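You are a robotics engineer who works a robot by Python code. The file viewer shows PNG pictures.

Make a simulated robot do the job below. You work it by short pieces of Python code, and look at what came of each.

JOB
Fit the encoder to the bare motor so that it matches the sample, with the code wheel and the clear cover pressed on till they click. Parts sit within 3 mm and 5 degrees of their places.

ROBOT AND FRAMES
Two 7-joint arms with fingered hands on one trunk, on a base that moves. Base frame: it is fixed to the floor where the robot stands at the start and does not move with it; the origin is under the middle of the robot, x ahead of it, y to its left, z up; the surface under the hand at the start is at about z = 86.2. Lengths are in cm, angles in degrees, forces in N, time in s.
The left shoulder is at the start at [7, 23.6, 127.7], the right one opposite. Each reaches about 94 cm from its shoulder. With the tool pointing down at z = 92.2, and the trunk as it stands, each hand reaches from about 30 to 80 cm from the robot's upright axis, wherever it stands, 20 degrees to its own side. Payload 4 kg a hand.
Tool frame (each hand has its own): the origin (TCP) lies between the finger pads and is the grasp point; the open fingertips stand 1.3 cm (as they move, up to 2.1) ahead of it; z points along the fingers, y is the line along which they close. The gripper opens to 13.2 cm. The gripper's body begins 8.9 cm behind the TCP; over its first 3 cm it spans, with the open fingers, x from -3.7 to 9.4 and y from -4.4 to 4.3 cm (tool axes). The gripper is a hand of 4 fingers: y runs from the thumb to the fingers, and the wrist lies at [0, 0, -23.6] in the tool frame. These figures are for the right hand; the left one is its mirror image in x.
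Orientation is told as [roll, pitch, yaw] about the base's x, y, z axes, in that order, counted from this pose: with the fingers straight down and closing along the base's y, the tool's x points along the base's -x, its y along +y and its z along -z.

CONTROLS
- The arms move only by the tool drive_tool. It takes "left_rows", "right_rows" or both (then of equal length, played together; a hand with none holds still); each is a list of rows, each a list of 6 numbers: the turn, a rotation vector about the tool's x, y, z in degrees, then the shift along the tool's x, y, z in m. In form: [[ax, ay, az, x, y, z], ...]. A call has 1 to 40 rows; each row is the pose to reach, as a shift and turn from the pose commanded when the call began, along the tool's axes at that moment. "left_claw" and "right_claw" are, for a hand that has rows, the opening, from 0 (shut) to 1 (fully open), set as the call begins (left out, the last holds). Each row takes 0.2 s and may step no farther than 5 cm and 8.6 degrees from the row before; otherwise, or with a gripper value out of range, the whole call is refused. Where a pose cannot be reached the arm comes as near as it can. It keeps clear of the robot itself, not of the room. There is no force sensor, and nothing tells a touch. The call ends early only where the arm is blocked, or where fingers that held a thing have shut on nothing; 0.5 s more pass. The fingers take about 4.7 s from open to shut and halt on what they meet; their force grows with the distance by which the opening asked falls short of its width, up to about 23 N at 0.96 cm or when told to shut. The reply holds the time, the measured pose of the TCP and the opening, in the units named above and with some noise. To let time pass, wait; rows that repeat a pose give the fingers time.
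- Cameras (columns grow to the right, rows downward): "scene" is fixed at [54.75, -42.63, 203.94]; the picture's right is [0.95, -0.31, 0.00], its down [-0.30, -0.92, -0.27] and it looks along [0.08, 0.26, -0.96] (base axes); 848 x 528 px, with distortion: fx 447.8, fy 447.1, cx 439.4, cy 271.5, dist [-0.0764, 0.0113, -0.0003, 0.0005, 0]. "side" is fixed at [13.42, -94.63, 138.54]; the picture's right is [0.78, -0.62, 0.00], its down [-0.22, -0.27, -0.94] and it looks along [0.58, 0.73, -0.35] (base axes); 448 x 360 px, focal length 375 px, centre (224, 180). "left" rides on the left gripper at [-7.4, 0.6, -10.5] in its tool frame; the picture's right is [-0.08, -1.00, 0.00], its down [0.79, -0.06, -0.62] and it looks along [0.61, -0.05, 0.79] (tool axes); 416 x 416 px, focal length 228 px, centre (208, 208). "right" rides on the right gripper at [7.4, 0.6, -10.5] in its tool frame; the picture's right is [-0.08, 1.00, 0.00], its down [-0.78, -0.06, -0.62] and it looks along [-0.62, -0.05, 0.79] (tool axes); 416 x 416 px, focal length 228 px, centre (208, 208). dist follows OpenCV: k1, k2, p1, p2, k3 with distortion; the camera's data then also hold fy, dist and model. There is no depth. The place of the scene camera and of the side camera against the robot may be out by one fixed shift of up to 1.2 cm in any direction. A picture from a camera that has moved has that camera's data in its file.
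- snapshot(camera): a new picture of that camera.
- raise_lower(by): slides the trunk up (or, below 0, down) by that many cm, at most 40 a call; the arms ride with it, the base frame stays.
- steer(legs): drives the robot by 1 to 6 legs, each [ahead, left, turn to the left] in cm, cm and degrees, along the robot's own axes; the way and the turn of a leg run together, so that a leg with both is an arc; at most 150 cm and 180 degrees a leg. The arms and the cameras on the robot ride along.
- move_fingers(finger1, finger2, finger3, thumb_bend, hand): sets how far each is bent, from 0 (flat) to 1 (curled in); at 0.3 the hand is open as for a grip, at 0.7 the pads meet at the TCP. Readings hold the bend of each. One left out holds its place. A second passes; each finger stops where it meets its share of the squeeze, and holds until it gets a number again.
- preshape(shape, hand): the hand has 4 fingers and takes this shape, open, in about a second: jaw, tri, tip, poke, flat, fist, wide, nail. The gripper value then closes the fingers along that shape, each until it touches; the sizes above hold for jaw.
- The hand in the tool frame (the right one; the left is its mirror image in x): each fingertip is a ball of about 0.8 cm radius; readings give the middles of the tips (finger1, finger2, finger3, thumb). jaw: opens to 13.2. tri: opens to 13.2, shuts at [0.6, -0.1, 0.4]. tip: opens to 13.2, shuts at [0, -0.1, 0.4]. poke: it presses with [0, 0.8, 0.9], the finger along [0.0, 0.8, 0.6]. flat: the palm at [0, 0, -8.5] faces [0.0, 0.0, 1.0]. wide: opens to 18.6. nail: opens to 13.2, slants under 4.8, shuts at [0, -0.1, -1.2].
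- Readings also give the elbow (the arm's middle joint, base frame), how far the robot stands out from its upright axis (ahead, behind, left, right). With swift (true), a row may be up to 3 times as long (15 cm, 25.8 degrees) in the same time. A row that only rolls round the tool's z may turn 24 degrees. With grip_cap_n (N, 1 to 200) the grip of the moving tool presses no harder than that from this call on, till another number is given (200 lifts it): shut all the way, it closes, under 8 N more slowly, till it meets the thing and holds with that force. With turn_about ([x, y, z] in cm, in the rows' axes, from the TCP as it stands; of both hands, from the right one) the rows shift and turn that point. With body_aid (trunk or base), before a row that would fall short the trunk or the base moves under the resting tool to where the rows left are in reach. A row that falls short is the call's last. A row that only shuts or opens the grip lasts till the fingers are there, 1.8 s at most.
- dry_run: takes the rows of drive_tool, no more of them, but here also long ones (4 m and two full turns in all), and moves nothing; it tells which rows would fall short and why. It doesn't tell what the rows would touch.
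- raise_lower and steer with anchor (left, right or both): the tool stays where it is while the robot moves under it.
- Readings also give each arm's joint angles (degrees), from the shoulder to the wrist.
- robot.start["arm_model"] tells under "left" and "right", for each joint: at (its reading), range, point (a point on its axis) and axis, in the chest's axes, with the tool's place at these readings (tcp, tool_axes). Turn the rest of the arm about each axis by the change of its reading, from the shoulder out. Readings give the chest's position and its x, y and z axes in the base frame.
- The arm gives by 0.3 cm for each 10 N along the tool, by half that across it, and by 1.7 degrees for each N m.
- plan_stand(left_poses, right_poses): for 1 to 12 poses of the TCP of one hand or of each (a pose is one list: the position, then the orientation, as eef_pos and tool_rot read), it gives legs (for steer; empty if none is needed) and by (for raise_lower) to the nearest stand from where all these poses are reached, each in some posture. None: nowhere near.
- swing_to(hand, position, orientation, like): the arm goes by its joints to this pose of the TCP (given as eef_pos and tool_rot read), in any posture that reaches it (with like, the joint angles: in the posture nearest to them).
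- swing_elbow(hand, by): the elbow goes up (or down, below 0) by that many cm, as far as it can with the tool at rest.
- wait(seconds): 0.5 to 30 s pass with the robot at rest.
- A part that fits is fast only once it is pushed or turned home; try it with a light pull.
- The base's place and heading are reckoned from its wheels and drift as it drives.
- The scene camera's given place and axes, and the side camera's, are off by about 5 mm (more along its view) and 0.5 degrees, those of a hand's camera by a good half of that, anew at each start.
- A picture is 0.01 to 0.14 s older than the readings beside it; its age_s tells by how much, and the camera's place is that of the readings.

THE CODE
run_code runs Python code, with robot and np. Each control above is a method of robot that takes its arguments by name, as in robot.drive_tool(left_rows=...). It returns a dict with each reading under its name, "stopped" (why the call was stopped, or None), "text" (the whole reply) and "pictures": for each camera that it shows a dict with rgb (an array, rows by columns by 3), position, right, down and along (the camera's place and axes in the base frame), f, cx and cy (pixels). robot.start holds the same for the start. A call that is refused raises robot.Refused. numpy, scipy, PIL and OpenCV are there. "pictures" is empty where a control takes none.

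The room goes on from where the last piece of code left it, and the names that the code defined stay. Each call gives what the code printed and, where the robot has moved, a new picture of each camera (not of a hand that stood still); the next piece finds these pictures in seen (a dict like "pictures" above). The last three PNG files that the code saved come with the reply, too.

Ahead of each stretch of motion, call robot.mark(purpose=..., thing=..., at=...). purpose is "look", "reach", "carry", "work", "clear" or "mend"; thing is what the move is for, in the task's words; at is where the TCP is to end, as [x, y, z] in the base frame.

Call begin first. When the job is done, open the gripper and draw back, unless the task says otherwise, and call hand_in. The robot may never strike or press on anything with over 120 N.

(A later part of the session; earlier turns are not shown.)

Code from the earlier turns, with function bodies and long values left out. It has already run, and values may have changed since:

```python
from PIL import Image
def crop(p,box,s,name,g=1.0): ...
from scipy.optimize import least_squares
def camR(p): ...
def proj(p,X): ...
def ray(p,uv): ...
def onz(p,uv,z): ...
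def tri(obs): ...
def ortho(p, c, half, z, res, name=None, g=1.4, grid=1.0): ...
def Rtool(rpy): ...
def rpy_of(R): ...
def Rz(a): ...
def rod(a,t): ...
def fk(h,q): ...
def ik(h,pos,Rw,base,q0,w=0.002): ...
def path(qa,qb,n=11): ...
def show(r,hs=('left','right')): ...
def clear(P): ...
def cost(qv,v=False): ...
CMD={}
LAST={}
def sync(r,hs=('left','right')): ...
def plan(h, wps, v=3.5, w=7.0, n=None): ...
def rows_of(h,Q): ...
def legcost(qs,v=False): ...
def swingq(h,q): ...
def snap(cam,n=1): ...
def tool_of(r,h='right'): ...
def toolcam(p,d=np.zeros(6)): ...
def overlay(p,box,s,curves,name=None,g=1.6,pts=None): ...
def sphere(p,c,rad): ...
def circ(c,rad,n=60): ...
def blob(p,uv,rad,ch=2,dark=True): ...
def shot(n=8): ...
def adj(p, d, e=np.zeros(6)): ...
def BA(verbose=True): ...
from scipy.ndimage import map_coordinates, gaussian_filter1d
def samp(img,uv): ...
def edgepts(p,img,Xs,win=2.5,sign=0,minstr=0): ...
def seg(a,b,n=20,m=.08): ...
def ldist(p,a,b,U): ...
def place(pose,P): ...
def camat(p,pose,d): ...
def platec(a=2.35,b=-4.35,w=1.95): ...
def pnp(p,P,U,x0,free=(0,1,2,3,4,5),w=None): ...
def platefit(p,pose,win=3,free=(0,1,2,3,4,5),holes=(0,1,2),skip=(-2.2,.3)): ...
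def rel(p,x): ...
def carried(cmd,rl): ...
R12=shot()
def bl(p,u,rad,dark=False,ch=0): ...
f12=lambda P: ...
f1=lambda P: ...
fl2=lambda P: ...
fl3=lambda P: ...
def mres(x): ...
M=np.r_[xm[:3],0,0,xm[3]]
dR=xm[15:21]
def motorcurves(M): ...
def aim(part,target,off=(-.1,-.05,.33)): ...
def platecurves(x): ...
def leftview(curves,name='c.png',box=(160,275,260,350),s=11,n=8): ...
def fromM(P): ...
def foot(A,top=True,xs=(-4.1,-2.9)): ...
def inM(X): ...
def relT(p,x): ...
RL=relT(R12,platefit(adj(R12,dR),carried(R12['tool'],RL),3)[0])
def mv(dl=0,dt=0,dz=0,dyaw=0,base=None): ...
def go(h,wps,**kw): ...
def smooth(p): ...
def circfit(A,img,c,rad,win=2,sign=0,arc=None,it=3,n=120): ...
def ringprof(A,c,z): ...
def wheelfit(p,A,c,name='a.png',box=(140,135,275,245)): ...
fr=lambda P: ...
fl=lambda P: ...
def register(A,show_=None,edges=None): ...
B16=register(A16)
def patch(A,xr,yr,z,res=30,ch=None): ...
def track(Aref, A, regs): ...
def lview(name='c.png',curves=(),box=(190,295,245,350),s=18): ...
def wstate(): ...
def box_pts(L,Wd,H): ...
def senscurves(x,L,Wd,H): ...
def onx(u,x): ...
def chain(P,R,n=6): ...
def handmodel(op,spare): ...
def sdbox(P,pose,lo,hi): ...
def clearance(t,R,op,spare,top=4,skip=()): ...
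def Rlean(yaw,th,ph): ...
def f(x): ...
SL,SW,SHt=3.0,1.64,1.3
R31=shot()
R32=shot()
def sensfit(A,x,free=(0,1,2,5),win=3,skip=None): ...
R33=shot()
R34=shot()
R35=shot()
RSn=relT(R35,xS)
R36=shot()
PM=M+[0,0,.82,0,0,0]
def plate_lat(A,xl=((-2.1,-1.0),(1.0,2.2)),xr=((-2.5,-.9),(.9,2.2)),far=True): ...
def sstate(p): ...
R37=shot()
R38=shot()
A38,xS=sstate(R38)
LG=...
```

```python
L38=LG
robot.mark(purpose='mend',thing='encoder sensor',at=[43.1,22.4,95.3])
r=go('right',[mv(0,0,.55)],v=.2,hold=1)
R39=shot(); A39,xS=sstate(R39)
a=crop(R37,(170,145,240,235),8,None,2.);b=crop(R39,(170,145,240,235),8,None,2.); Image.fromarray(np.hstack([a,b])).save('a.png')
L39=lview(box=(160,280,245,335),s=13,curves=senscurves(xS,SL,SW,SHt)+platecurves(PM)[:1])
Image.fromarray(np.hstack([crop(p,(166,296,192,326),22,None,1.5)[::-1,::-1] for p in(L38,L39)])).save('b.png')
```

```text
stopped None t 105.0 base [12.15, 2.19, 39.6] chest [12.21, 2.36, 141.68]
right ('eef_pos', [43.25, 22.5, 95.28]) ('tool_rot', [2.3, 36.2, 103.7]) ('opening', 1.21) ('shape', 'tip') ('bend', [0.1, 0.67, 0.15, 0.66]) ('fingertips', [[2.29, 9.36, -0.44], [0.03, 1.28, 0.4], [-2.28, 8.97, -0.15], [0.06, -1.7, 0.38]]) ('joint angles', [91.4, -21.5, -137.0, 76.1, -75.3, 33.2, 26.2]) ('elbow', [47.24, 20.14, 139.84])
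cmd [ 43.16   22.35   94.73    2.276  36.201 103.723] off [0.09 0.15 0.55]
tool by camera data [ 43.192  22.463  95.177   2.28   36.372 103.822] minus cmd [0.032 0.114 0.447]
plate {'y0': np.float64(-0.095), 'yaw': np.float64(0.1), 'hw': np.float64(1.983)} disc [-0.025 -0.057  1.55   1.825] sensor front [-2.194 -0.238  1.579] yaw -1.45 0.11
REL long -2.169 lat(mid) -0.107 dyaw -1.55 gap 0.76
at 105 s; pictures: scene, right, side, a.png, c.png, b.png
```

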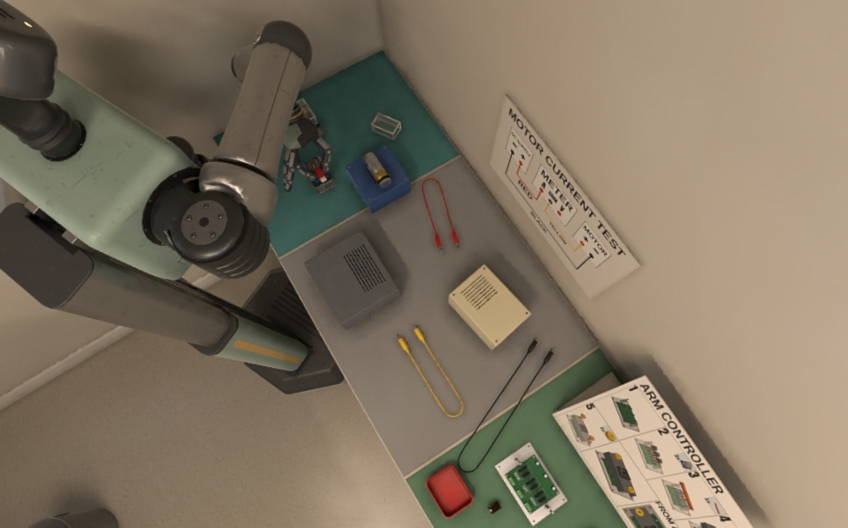

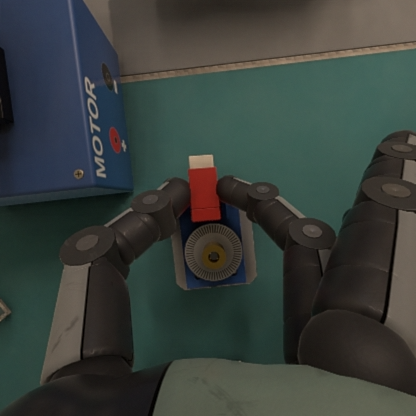

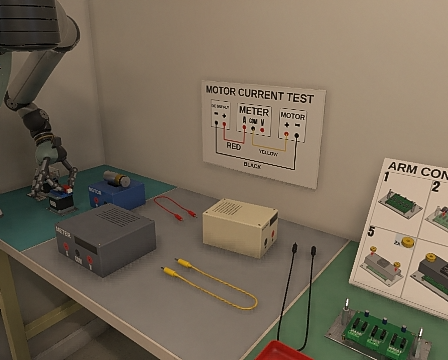

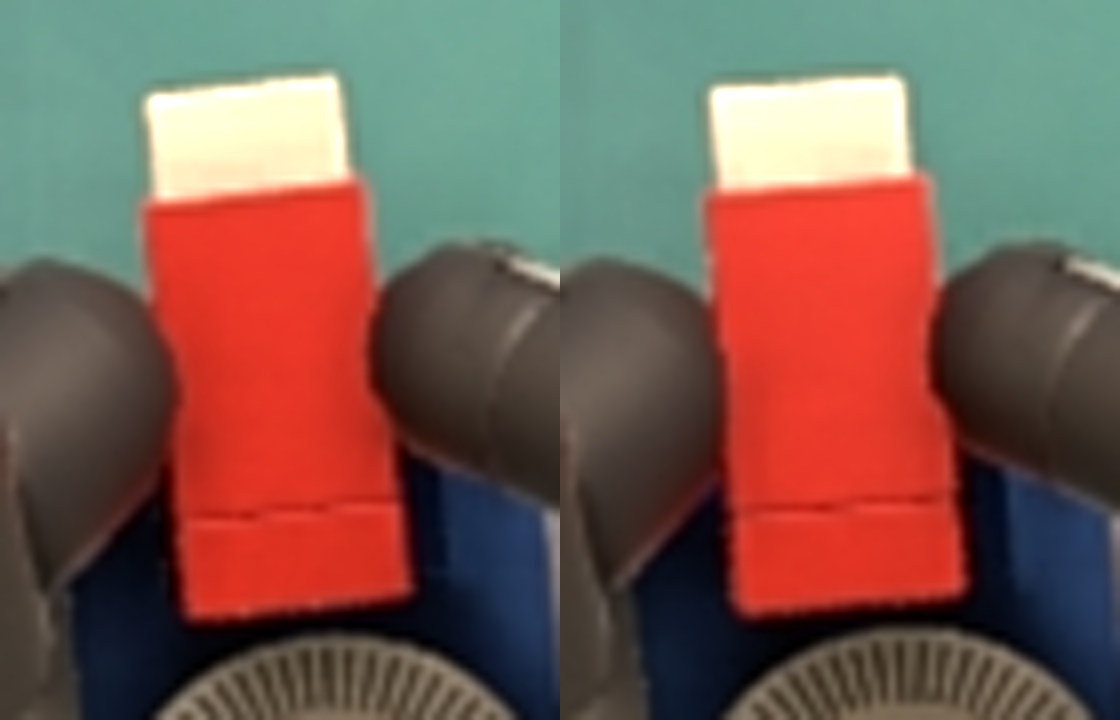

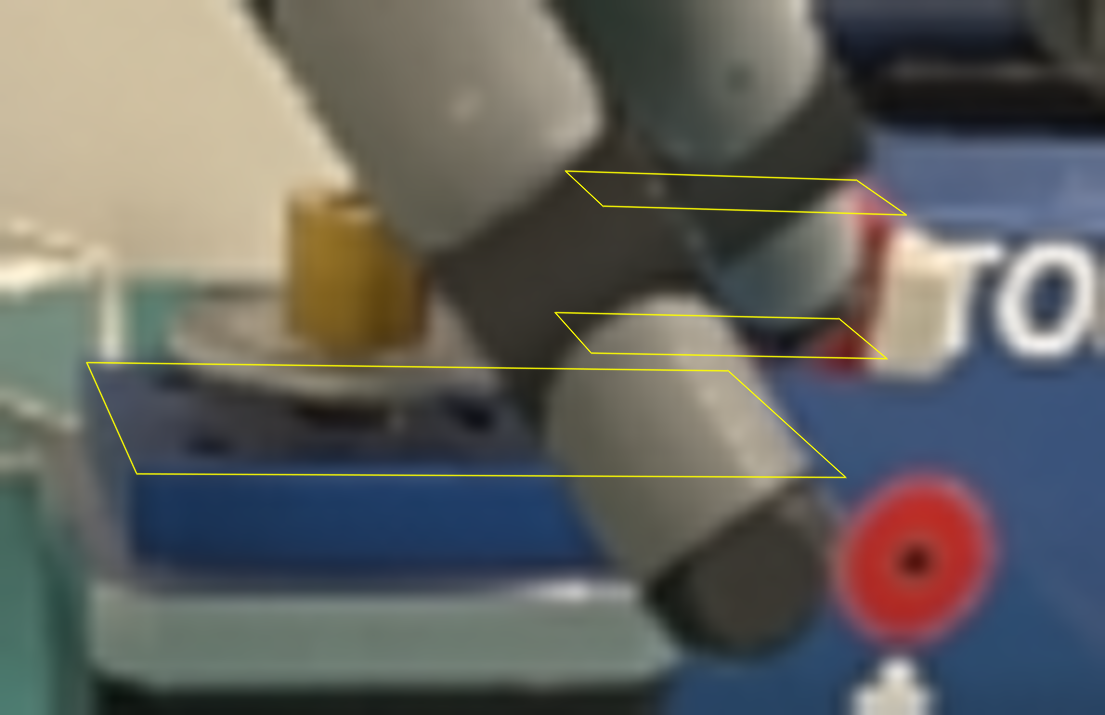

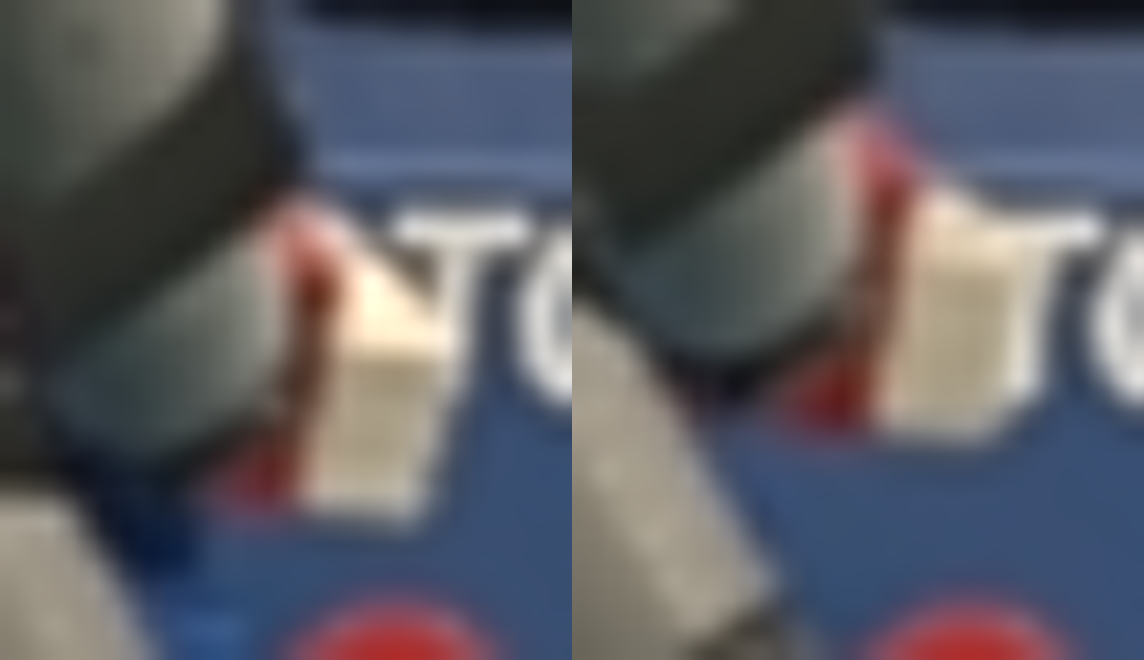

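```python
def sens6(p,x0,dims=None):
    A=adj(p,dR); F=A['F']; Y=F@[.3,.59,.11]; RG=F[...,0]-F[...,1]
    d0=np.array([3.0,.82,3.82,.72,.95,.8]) if dims is None else dims
    def edges(d):
        L,w,Lc,wc,hc,ls=d; H=SHt
        return [([0,w,H],[0,-w,H],F[...,0]),([-L,-.65,H],[-L,.65,H],F[...,1]),([-Lc,-wc,hc],[-Lc,wc,hc],Y),([-L-.1,-wc,hc],[-Lc,-wc,hc],Y),([-L-.1,wc,hc],[-Lc,wc,hc],Y),
                ([0,w,H],[-1.1,w,H],RG),([0,-w,H],[-1.1,-w,H],RG),([-2.4,w,H],[-L,w,H],RG),([-2.4,-w,H],[-L,-w,H],RG)]
    x=np.array(x0,float); d=d0.copy()
    for it in range(3):
        Us=[edgepts(A,im,place(x,seg(a,b,24 if i<3 else 12,.12)),2.5 if it==0 else 1.5) for i,(a,b,im) in enumerate(edges(d))]
        def res(x,d): return np.concatenate([ldist(A,*place(x,[a,b]),U) for (a,b,_),U in zip(edges(d),Us)])
        if dims is None:
            s=least_squares(lambda y:res(np.r_[y[0],y[1],x0[2],0,0,y[2]],np.r_[y[3:7],d0[4:]]),np.r_[x[[0,1,5]],d[:4]],loss='soft_l1',f_scale=.2); x=np.r_[s.x[:2],x0[2],0,0,s.x[2]]; d[:4]=s.x[3:]
        else:
            s=least_squares(lambda y:np.r_[res(y,d),(y[4]-x0[4])*.3],x,loss='soft_l1',f_scale=.2); x=s.x
    return x,d,round(float(np.median(np.abs(s.fun))),2)
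x33,DIM,e=sens6(R33,[47.4,35.67,86.3,0,0,-17.9]); print(x33,DIM,e)
for n,p in(('31',R31),('32',R32)): print(n,sens6(p,x33,DIM)[::2])
for n,p in(('34',R34),('35',R35),('36',R36),('37',R37),('38',R38),('39',R39)):
    x,_,e=sens6(p,carried(p['tool'],RSn),DIM); print(n,x,e,inM(place(x,[-1.1,0,0])))
# rails in the plate's frame
for A,x in((adj(R12,dR),carried(R12['tool'],RL)),(B16,PM)):
    yy=np.arange(-2.3,2.3,.01); P=np.stack(np.broadcast_arrays(np.linspace(-4.1,-2.5,40)[:,None],yy[None],.3),-1)
    pr=samp(A['F'][...,2],proj(A,place(x,P.reshape(-1,3)))).reshape(40,-1).mean(0); g=gaussian_filter1d(pr,2,order=1)
    from scipy.signal import find_peaks
    print([(round(yy[i],2),round(g[i],1)) for i in find_peaks(np.abs(g),height=.35)[0]])
```

```text
[ 47.413  35.666  86.3     0.      0.    -17.875] [3.027 0.819 3.848 0.71  0.95  0.8  ] 0.08
31 (array([ 47.493,  35.649,  86.328,  -0.394,  -0.37 , -17.691]), 0.1)
32 (array([ 47.458,  35.564,  86.316,  -0.562,  -0.247, -17.856]), 0.11)
34 [ 47.403  35.411  86.238  -0.456   0.119 -19.529] 0.07 [ 8.417 -6.569 -5.943]
35 [ 49.779  35.27   88.918  -0.734  -0.516 -18.406] 0.16 [ 7.653 -8.818 -3.275]
36 [ 42.754  23.998  94.466  -0.311   1.201 104.493] 0.12 [-3.142 -0.048  2.306]
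37 [ 42.714  23.87   93.494  -0.06    0.63  104.971] 0.1 [-3.255  0.014  1.323]
38 [ 42.9    23.837  93.383  -6.962  -2.892 105.147] 0.1 [-3.333 -0.161  1.144]
39 [ 43.045  23.972  93.701  -4.087  -2.305 103.688] 0.1 [-3.241 -0.307  1.473]
[(np.float64(-1.98), np.float64(0.9)), (np.float64(-1.85), np.float64(0.9)), (np.float64(-1.43), np.float64(-0.4)), (np.float64(-1.15), np.float64(2.2)), (np.float64(-0.87), np.float64(-2.5)), (np.float64(-0.58), np.float64(0.6)), (np.float64(0.58), np.float64(-0.6)), (np.float64(0.72), np.float64(-0.4)), (np.float64(0.87), np.float64(2.4)), (np.float64(1.16), np.float64(-2.2)), (np.float64(1.5), np.float64(0.4)), (np.float64(1.87), np.float64(-1.1)), (np.float64(1.96), np.float64(3.0)), (np.float64(2.04), np.float64(-1.2)), (np.float64(2.23), np.float64(0.6))]
[(np.float64(-1.9), np.float64(1.9)), (np.float64(-1.33), np.float64(-0.7)), (np.float64(-1.12), np.float64(2.0)), (np.float64(-0.85), np.float64(-1.9)), (np.float64(-0.28), np.float64(0.4)), (np.float64(0.7), np.float64(-1.1)), (np.float64(0.88), np.float64(2.4)), (np.float64(1.17), np.float64(-1.5)), (np.float64(1.63), np.float64(0.4)), (np.float64(2.03), np.float64(-1.6))]
at 105 s; pictures: none, as the robot has not moved
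```

```python
def sstate6(p,x0=None):
    A=adj(p,dR); x,_,e=sens6(p,carried(p['tool'],RSn) if x0 is None else x0,DIM); pl=plate_lat(A)
    d,U=circfit(A,A['F'][...,0],fromM([0,pl['y0'],1.55]),1.8,2,arc=[(0,125)]); d=np.r_[inM(d[:3]),d[3]]
    xc=carried(p['tool'],RSn); y0=(pl['y0']+d[1])/2
    for n,z in(('fit',x),('rigid',xc)):
        print(n,'front long %.3f  lat front %.3f rear %.3f top %.3f gap %.2f'%(inM(z[:3])[0]-d[0],inM(z[:3])[1]-y0,inM(place(z,[-2.2,0,0]))[1]-y0,inM(place(z,[-1.1,0,1.3]))[1]-y0,inM(place(z,[-1.1,0,0]))[2]-.82),(z[3:]-M[3:]).round(1))
    print('plate',pl,'disc',d,e); return A,x
x39,_,e=sens6(R39,carried(R39['tool'],RSn),DIM); x39[4]=-1.6; x39[2]-=.05
RSn=relT(R39,x39); _=sstate6(R39)
t=aim(x39,np.r_[fromM([-2.1,-.075,inM(x39[:3])[2]-.17]),0,0,M[5]],off=(0,.1,.48)); print(t-CMD['right'])
r=go('right',[t],v=.2,w=2,hold=1)
R40=shot(); A40,xS=sstate6(R40)
crop(R40,(135,135,275,305),7,'a.png',2.6)
L40=lview(box=(160,280,245,335),s=13,curves=senscurves(np.r_[fromM([-2.1,0,.82]),0,0,M[5]],SL,SW,SHt)+platecurves(PM)[:1])
```

```text
fit front long -2.116  lat front -0.253 rear -0.208 top -0.137 gap 0.66 [-4.1 -2.4 -1.2]
rigid front long -2.117  lat front -0.253 rear -0.208 top -0.137 gap 0.62 [-4.1 -1.6 -1.2]
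plate {'y0': np.float64(-0.095), 'yaw': np.float64(0.1), 'hw': np.float64(1.983)} disc [-0.025 -0.057  1.55   1.825] 0.1
[-0.126  0.05  -0.115  5.169  1.484  4.347]
stopped None t 106.3 base [12.15, 2.18, 39.6] chest [12.19, 2.37, 141.68]
right ('eef_pos', [43.13, 22.67, 95.05]) ('tool_rot', [7.3, 37.7, 108.0]) ('opening', 1.21) ('shape', 'tip') ('bend', [0.1, 0.67, 0.15, 0.66]) ('fingertips', [[2.29, 9.36, -0.44], [0.03, 1.28, 0.4], [-2.36, 9.08, -0.23], [0.06, -1.7, 0.38]]) ('joint angles', [90.4, -23.3, -139.3, 71.9, -75.9, 37.7, 20.2]) ('elbow', [46.68, 19.9, 139.26])
cmd [ 43.034  22.4    94.615   7.444  37.686 108.07 ] off [0.096 0.27  0.435]
tool by camera data [ 42.937  22.553  95.15    7.304  37.859 107.984] minus cmd [-0.097  0.153  0.535]
fit front long -2.039  lat front 0.042 rear 0.049 top 0.040 gap 0.59 [ 0.3 -0.6 -0.2]
rigid front long -2.037  lat front 0.037 rear 0.041 top 0.042 gap 0.57 [-0.1  0.  -0.1]
plate {'y0': np.float64(-0.027), 'yaw': np.float64(-0.22), 'hw': np.float64(1.994)} disc [0.008 0.015 1.55  1.844] 0.11
at 106 s; pictures: scene, right, side, a.png, c.png
```

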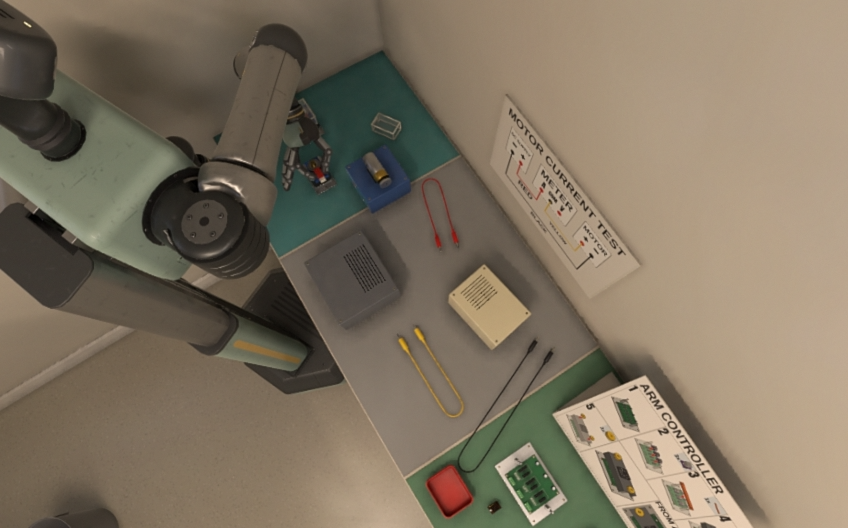

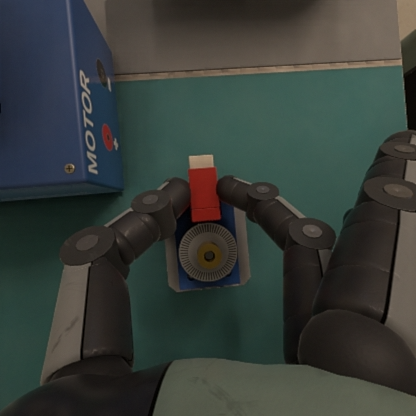

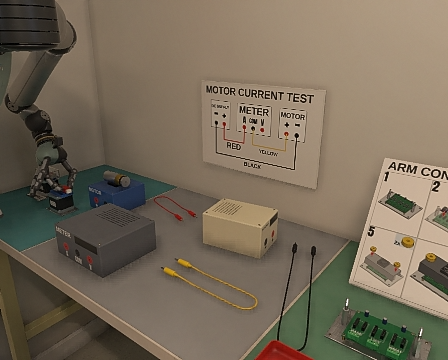

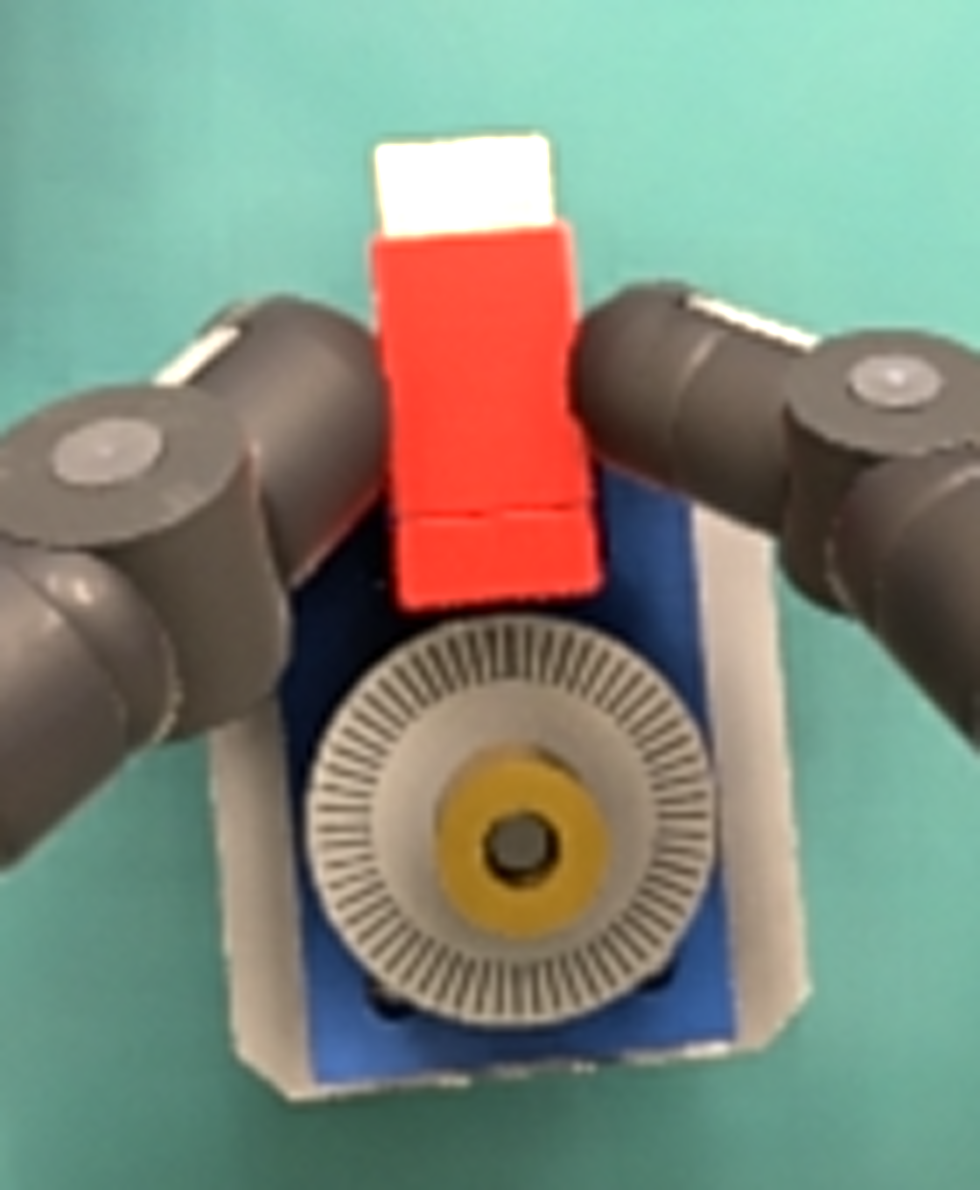

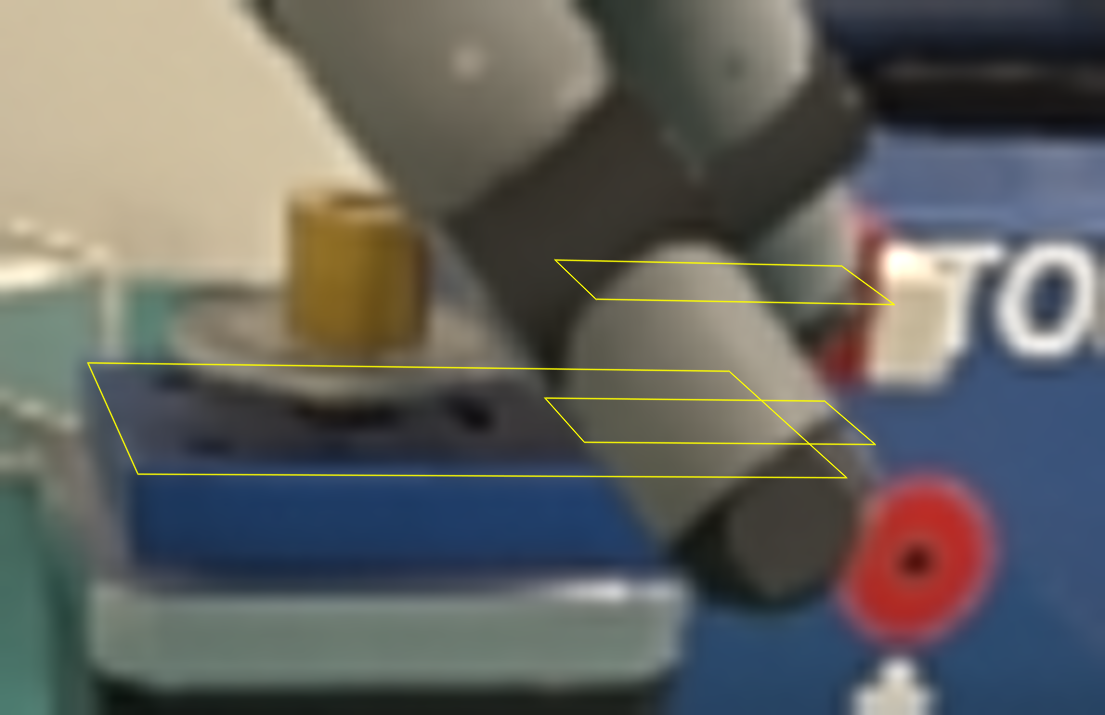

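```python
robot.mark(purpose='carry',thing='encoder sensor',at=[42.8,23.4,94.8])
def scheck():
    p=shot(); A,x=sstate6(p); crop(p,(135,135,275,305),7,'a.png',2.6)
    l=lview(box=(160,280,245,335),s=13,curves=platecurves(PM)[:1]+senscurves(np.r_[fromM([-2.1,0,.82]),0,0,M[5]],SL,SW,SHt)[:1]); return p,l
r=go('right',[mv(0,-.01,-.3)],v=.12,hold=1)
R41,L41=scheck()
```

```text
stopped None t 107.6 base [12.15, 2.18, 39.6] chest [12.2, 2.34, 141.69]
right ('eef_pos', [43.04, 22.59, 94.91]) ('tool_rot', [7.3, 37.8, 108.0]) ('opening', 1.21) ('shape', 'tip') ('bend', [0.1, 0.67, 0.15, 0.66]) ('fingertips', [[2.29, 9.36, -0.44], [0.03, 1.28, 0.4], [-2.36, 9.08, -0.23], [0.06, -1.7, 0.38]]) ('joint angles', [90.0, -23.4, -139.5, 71.5, -75.8, 37.7, 20.0]) ('elbow', [46.23, 20.41, 139.29])
cmd [ 43.044  22.402  94.315   7.444  37.686 108.07 ] off [-0.004  0.188  0.595]
tool by camera data [ 42.988  22.451  94.838   7.142  37.906 107.882] minus cmd [-0.056  0.049  0.523]
fit front long -2.013  lat front 0.078 rear 0.087 top 0.042 gap 0.35 [ 1.8 -2.1 -0.2]
rigid front long -2.035  lat front 0.052 rear 0.056 top 0.060 gap 0.26 [-0.3  0.  -0.1]
plate {'y0': np.float64(-0.067), 'yaw': np.float64(-0.29), 'hw': np.float64(1.995)} disc [-0.106 -0.029  1.55   1.832] 0.11
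at 108 s; pictures: scene, side, a.png, c.png
```

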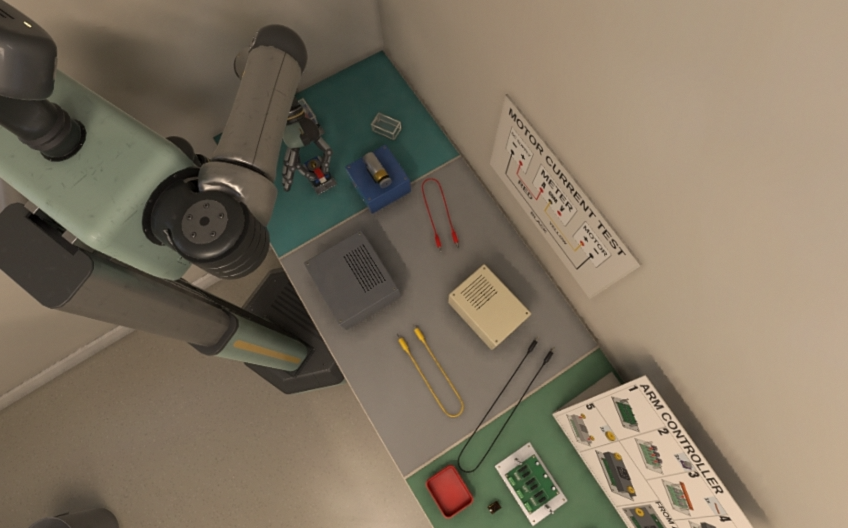

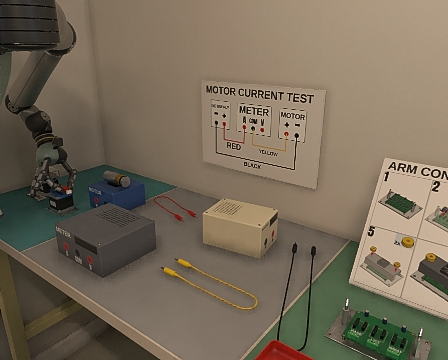

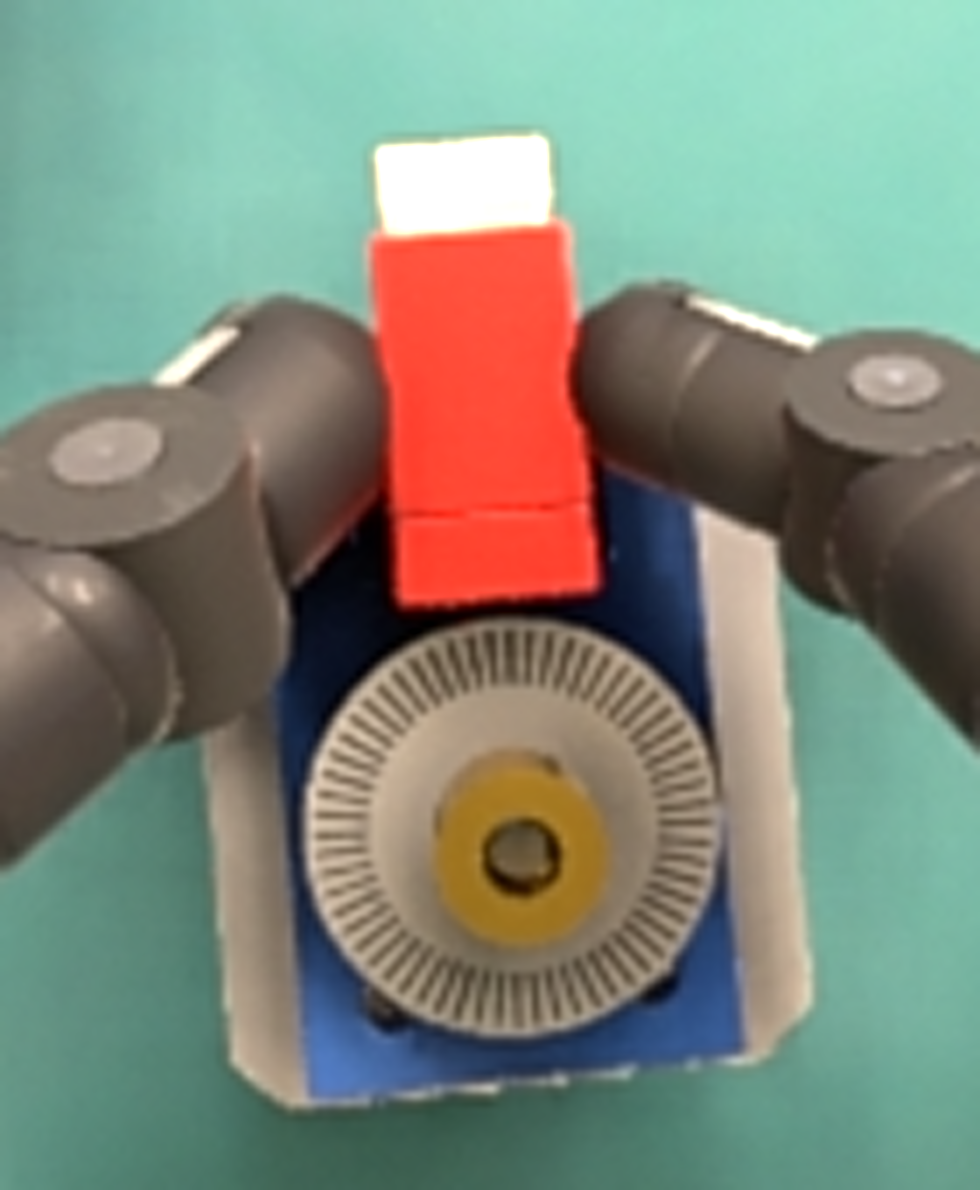

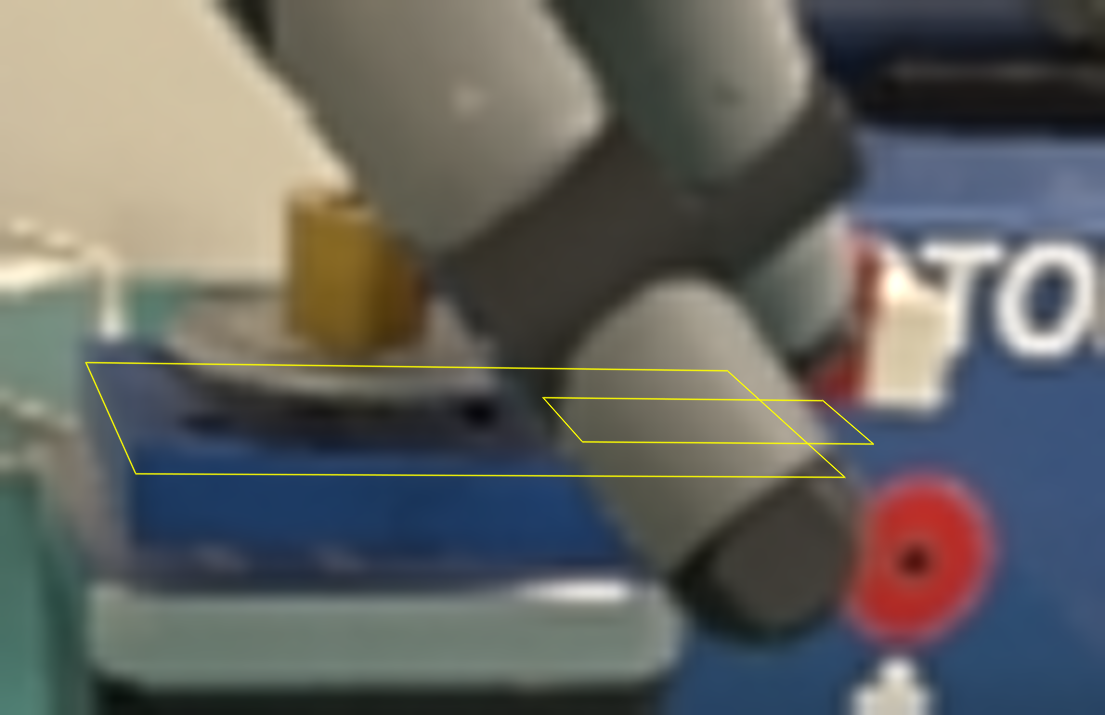

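```python
r=go('right',[mv(0,-.09,0)],n=2,hold=1,quiet=True)
R42,L42=scheck()
```

```text
cmd [ 43.131  22.426  94.315   7.444  37.686 108.07 ] off [-0.021  0.024  0.435]
tool by camera data [ 43.018  22.597  94.897   7.067  37.849 107.939] minus cmd [-0.112  0.171  0.582]
fit front long -2.030  lat front 0.036 rear 0.034 top -0.022 gap 0.42 [ 2.5 -2.5  0.1]
rigid front long -2.052  lat front -0.015 rear -0.014 top -0.007 gap 0.32 [-0.3 -0.  -0. ]
plate {'y0': np.float64(-0.073), 'yaw': np.float64(0.34), 'hw': np.float64(2.022)} disc [ 0.046 -0.021  1.55   1.847] 0.12
at 109 s; pictures: scene, side, a.png, c.png
```

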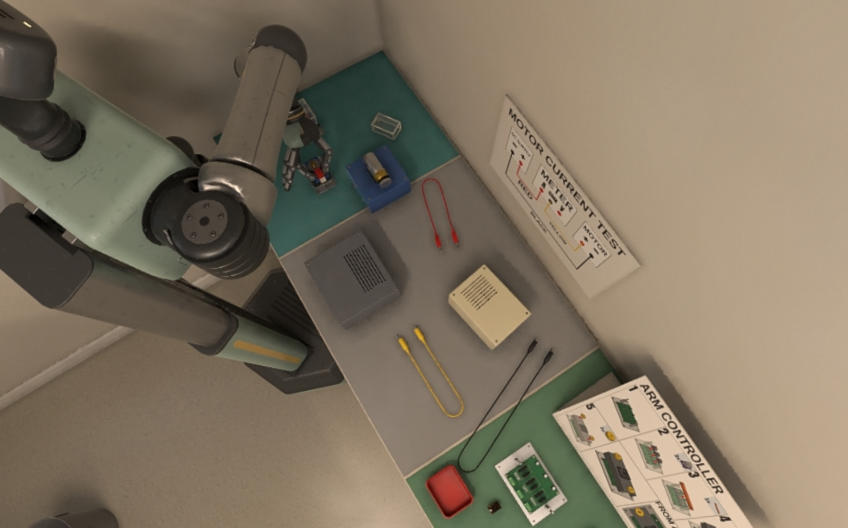

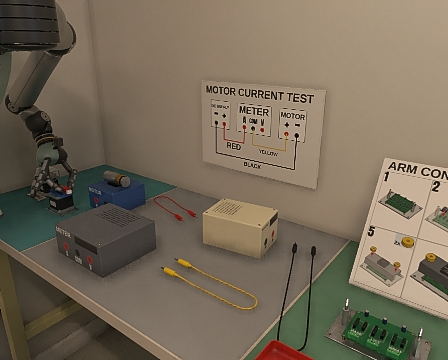

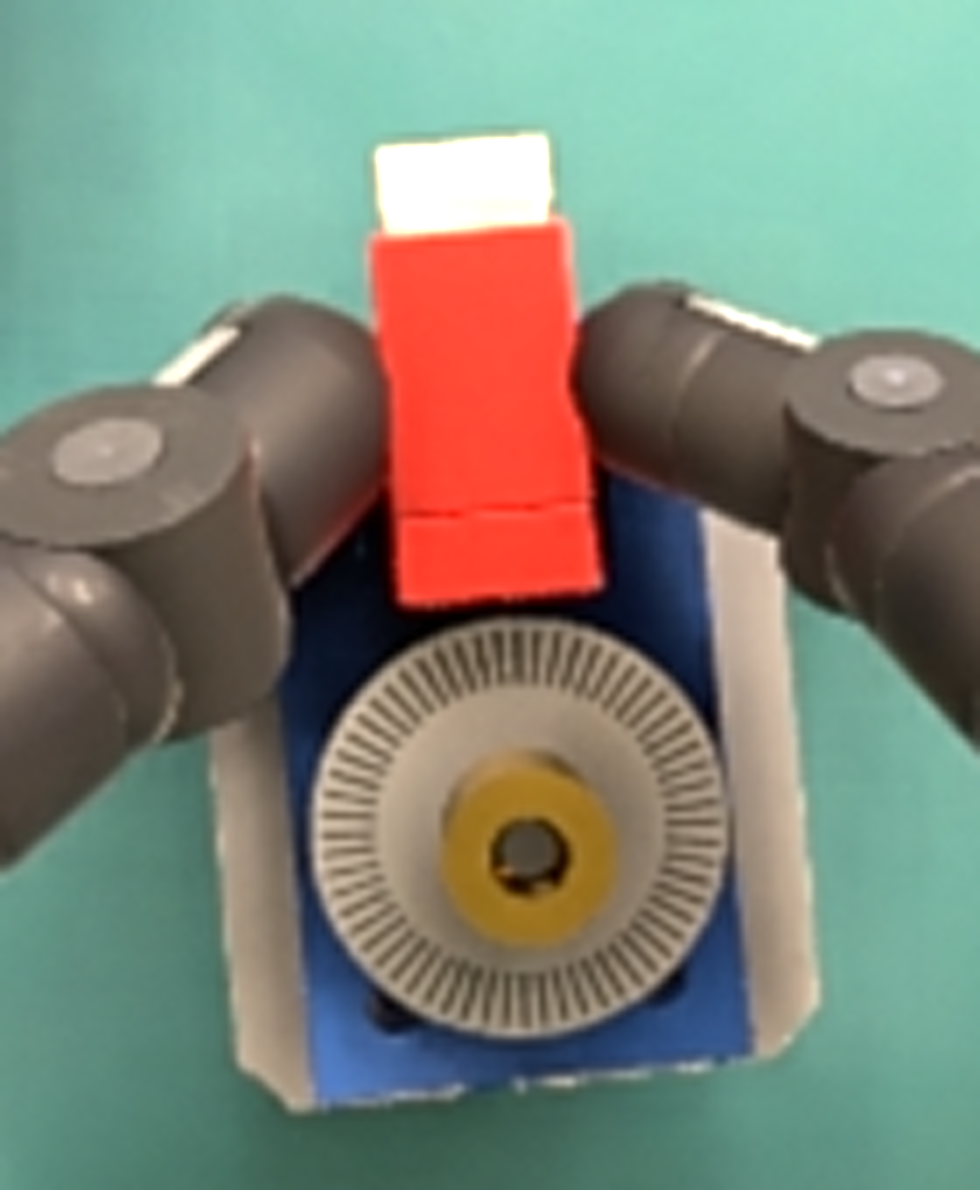

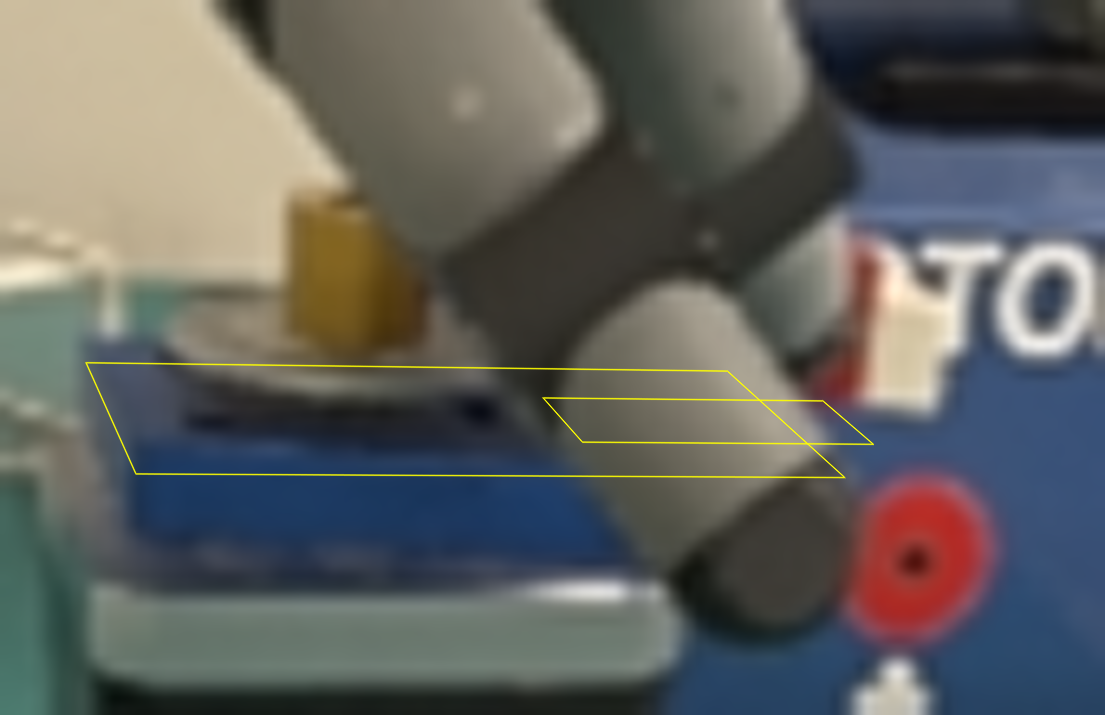

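```python
r=go('right',[mv(0,-.08,0)],n=2,hold=1,quiet=True)
R43,L43=scheck()
```

```text
cmd [ 43.208  22.446  94.315   7.444  37.686 108.07 ] off [-0.058 -0.046  0.395]
tool by camera data [ 43.145  22.53   94.808   7.142  37.868 107.881] minus cmd [-0.063  0.083  0.493]
fit front long -2.070  lat front 0.043 rear 0.050 top -0.038 gap 0.34 [ 3.7 -3.  -0.2]
rigid front long -2.101  lat front -0.040 rear -0.035 top -0.032 gap 0.23 [-0.3  0.  -0.1]
plate {'y0': np.float64(-0.15), 'yaw': np.float64(0.47), 'hw': np.float64(2.015)} disc [-0.004 -0.107  1.55   1.838] 0.13
at 109 s; pictures: scene, side, a.png, c.png
```

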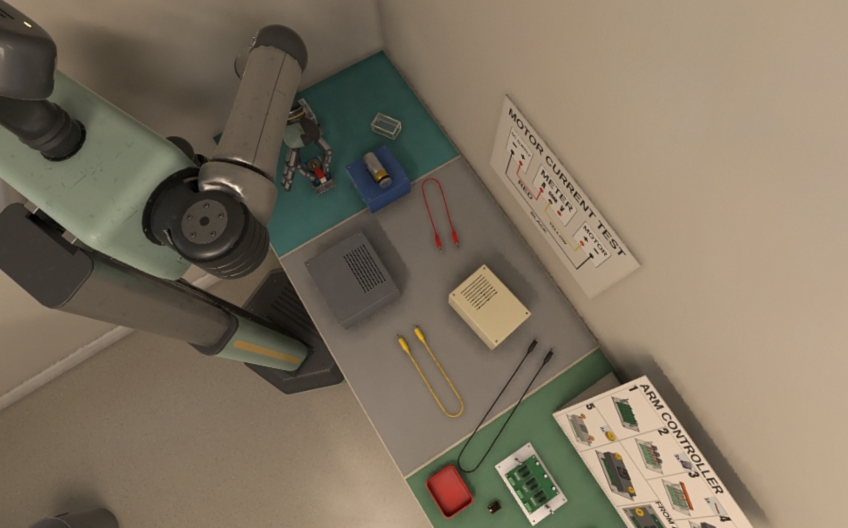

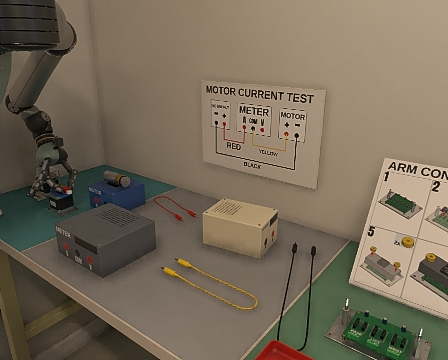

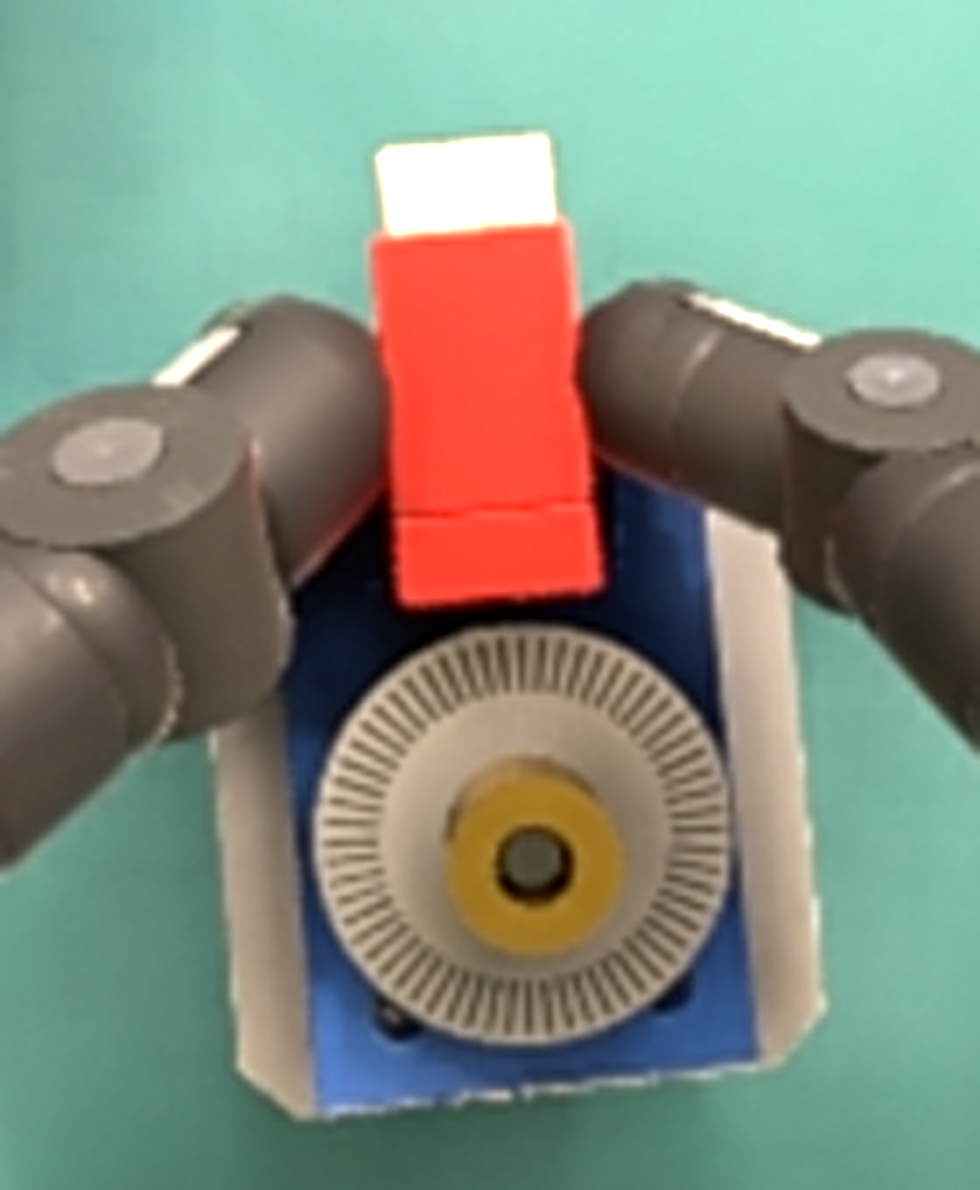

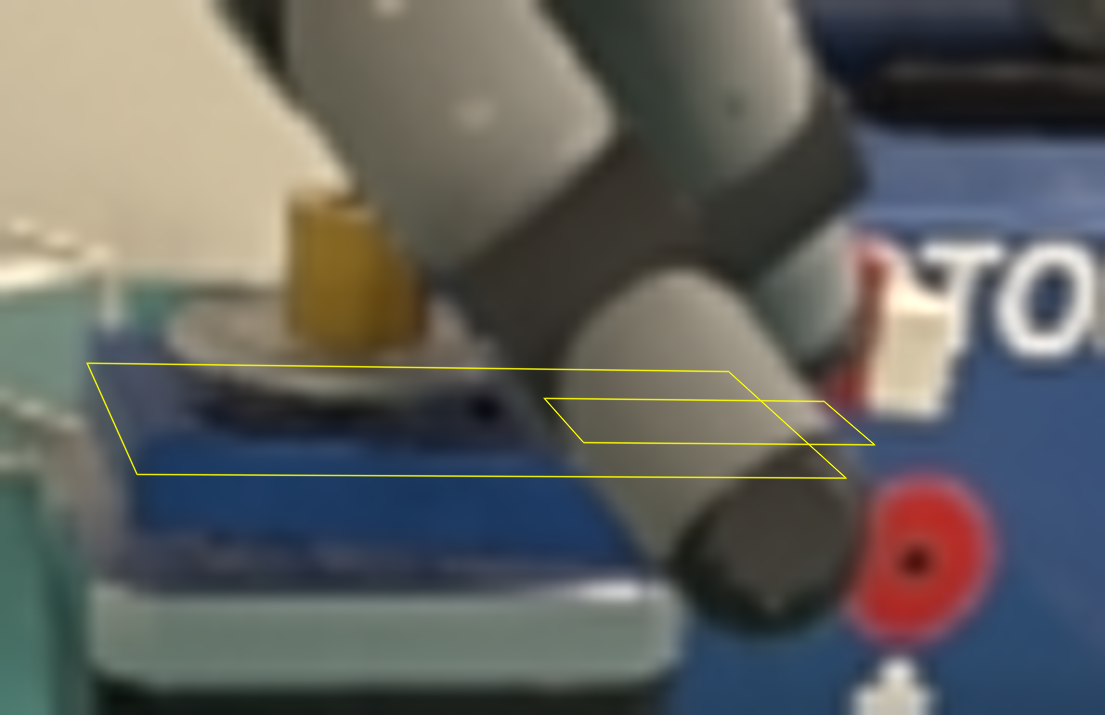

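```python
import inspect
R44,L44=scheck(); crop(R44,(0,0,416,416),2.4,'b.png',2.0); print(LAST['r']['text'])
```

```text
tool by camera data [ 43.145  22.53   94.808   7.142  37.868 107.881] minus cmd [-0.063  0.083  0.493]
fit front long -2.069  lat front 0.043 rear 0.050 top -0.038 gap 0.34 [ 3.7 -3.1 -0.2]
rigid front long -2.101  lat front -0.040 rear -0.035 top -0.032 gap 0.23 [-0.3  0.  -0.1]
plate {'y0': np.float64(-0.15), 'yaw': np.float64(0.48), 'hw': np.float64(2.016)} disc [-0.004 -0.107  1.55   1.838] 0.13
time_s: 109.2
left_eef_pos: [21.82, 23.74, 92.69]
left_tool_rot: [2.7, 15.7, 178.6]
left_opening: 13.2
left_shape: jaw
left_bend: [0.3, 0.3, 0.3, 0.3]
left_fingertips: [[-2.29, 7.39, 0.53], [0.09, 7.38, 0.5], [2.25, 7.43, 0.52], [-0.03, -7.6, 0.38]]
left_joint angles: [-46.4, 13.1, -22.2, 141.4, 1.3, -79.7, -109.2]
left_elbow: [-19.34, 15.46, 116.31]
right_eef_pos: [43.15, 22.4, 94.71]
right_tool_rot: [7.3, 37.7, 108.1]
right_opening: 1.1
right_shape: tip
right_bend: [0.1, 0.67, 0.1, 0.66]
right_fingertips: [[2.29, 9.36, -0.44], [-0.01, 1.32, 0.56], [-2.31, 9.36, -0.53], [0.06, -1.7, 0.38]]
right_joint angles: [89.9, -23.3, -139.6, 71.5, -75.7, 37.5, 20.0]
right_elbow: [46.52, 20.27, 139.36]
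right joints allow a turn about the tool's z of: [150.0, -190.0]
trunk travel left (down, up): [-89.6, 4.4]
robot x, y, heading: [12.15, 2.19, 39.6]
stands out: [50.0, 28.8, 37.4, 31.0]
chest position: [12.19, 2.36, 141.68]
chest axes: [[0.7694, 0.6387, -0.0016], [-0.6387, 0.7694, -0.0012], [0.0005, 0.0019, 1.0]]
at 109 s; pictures: a.png, c.png, b.png
```

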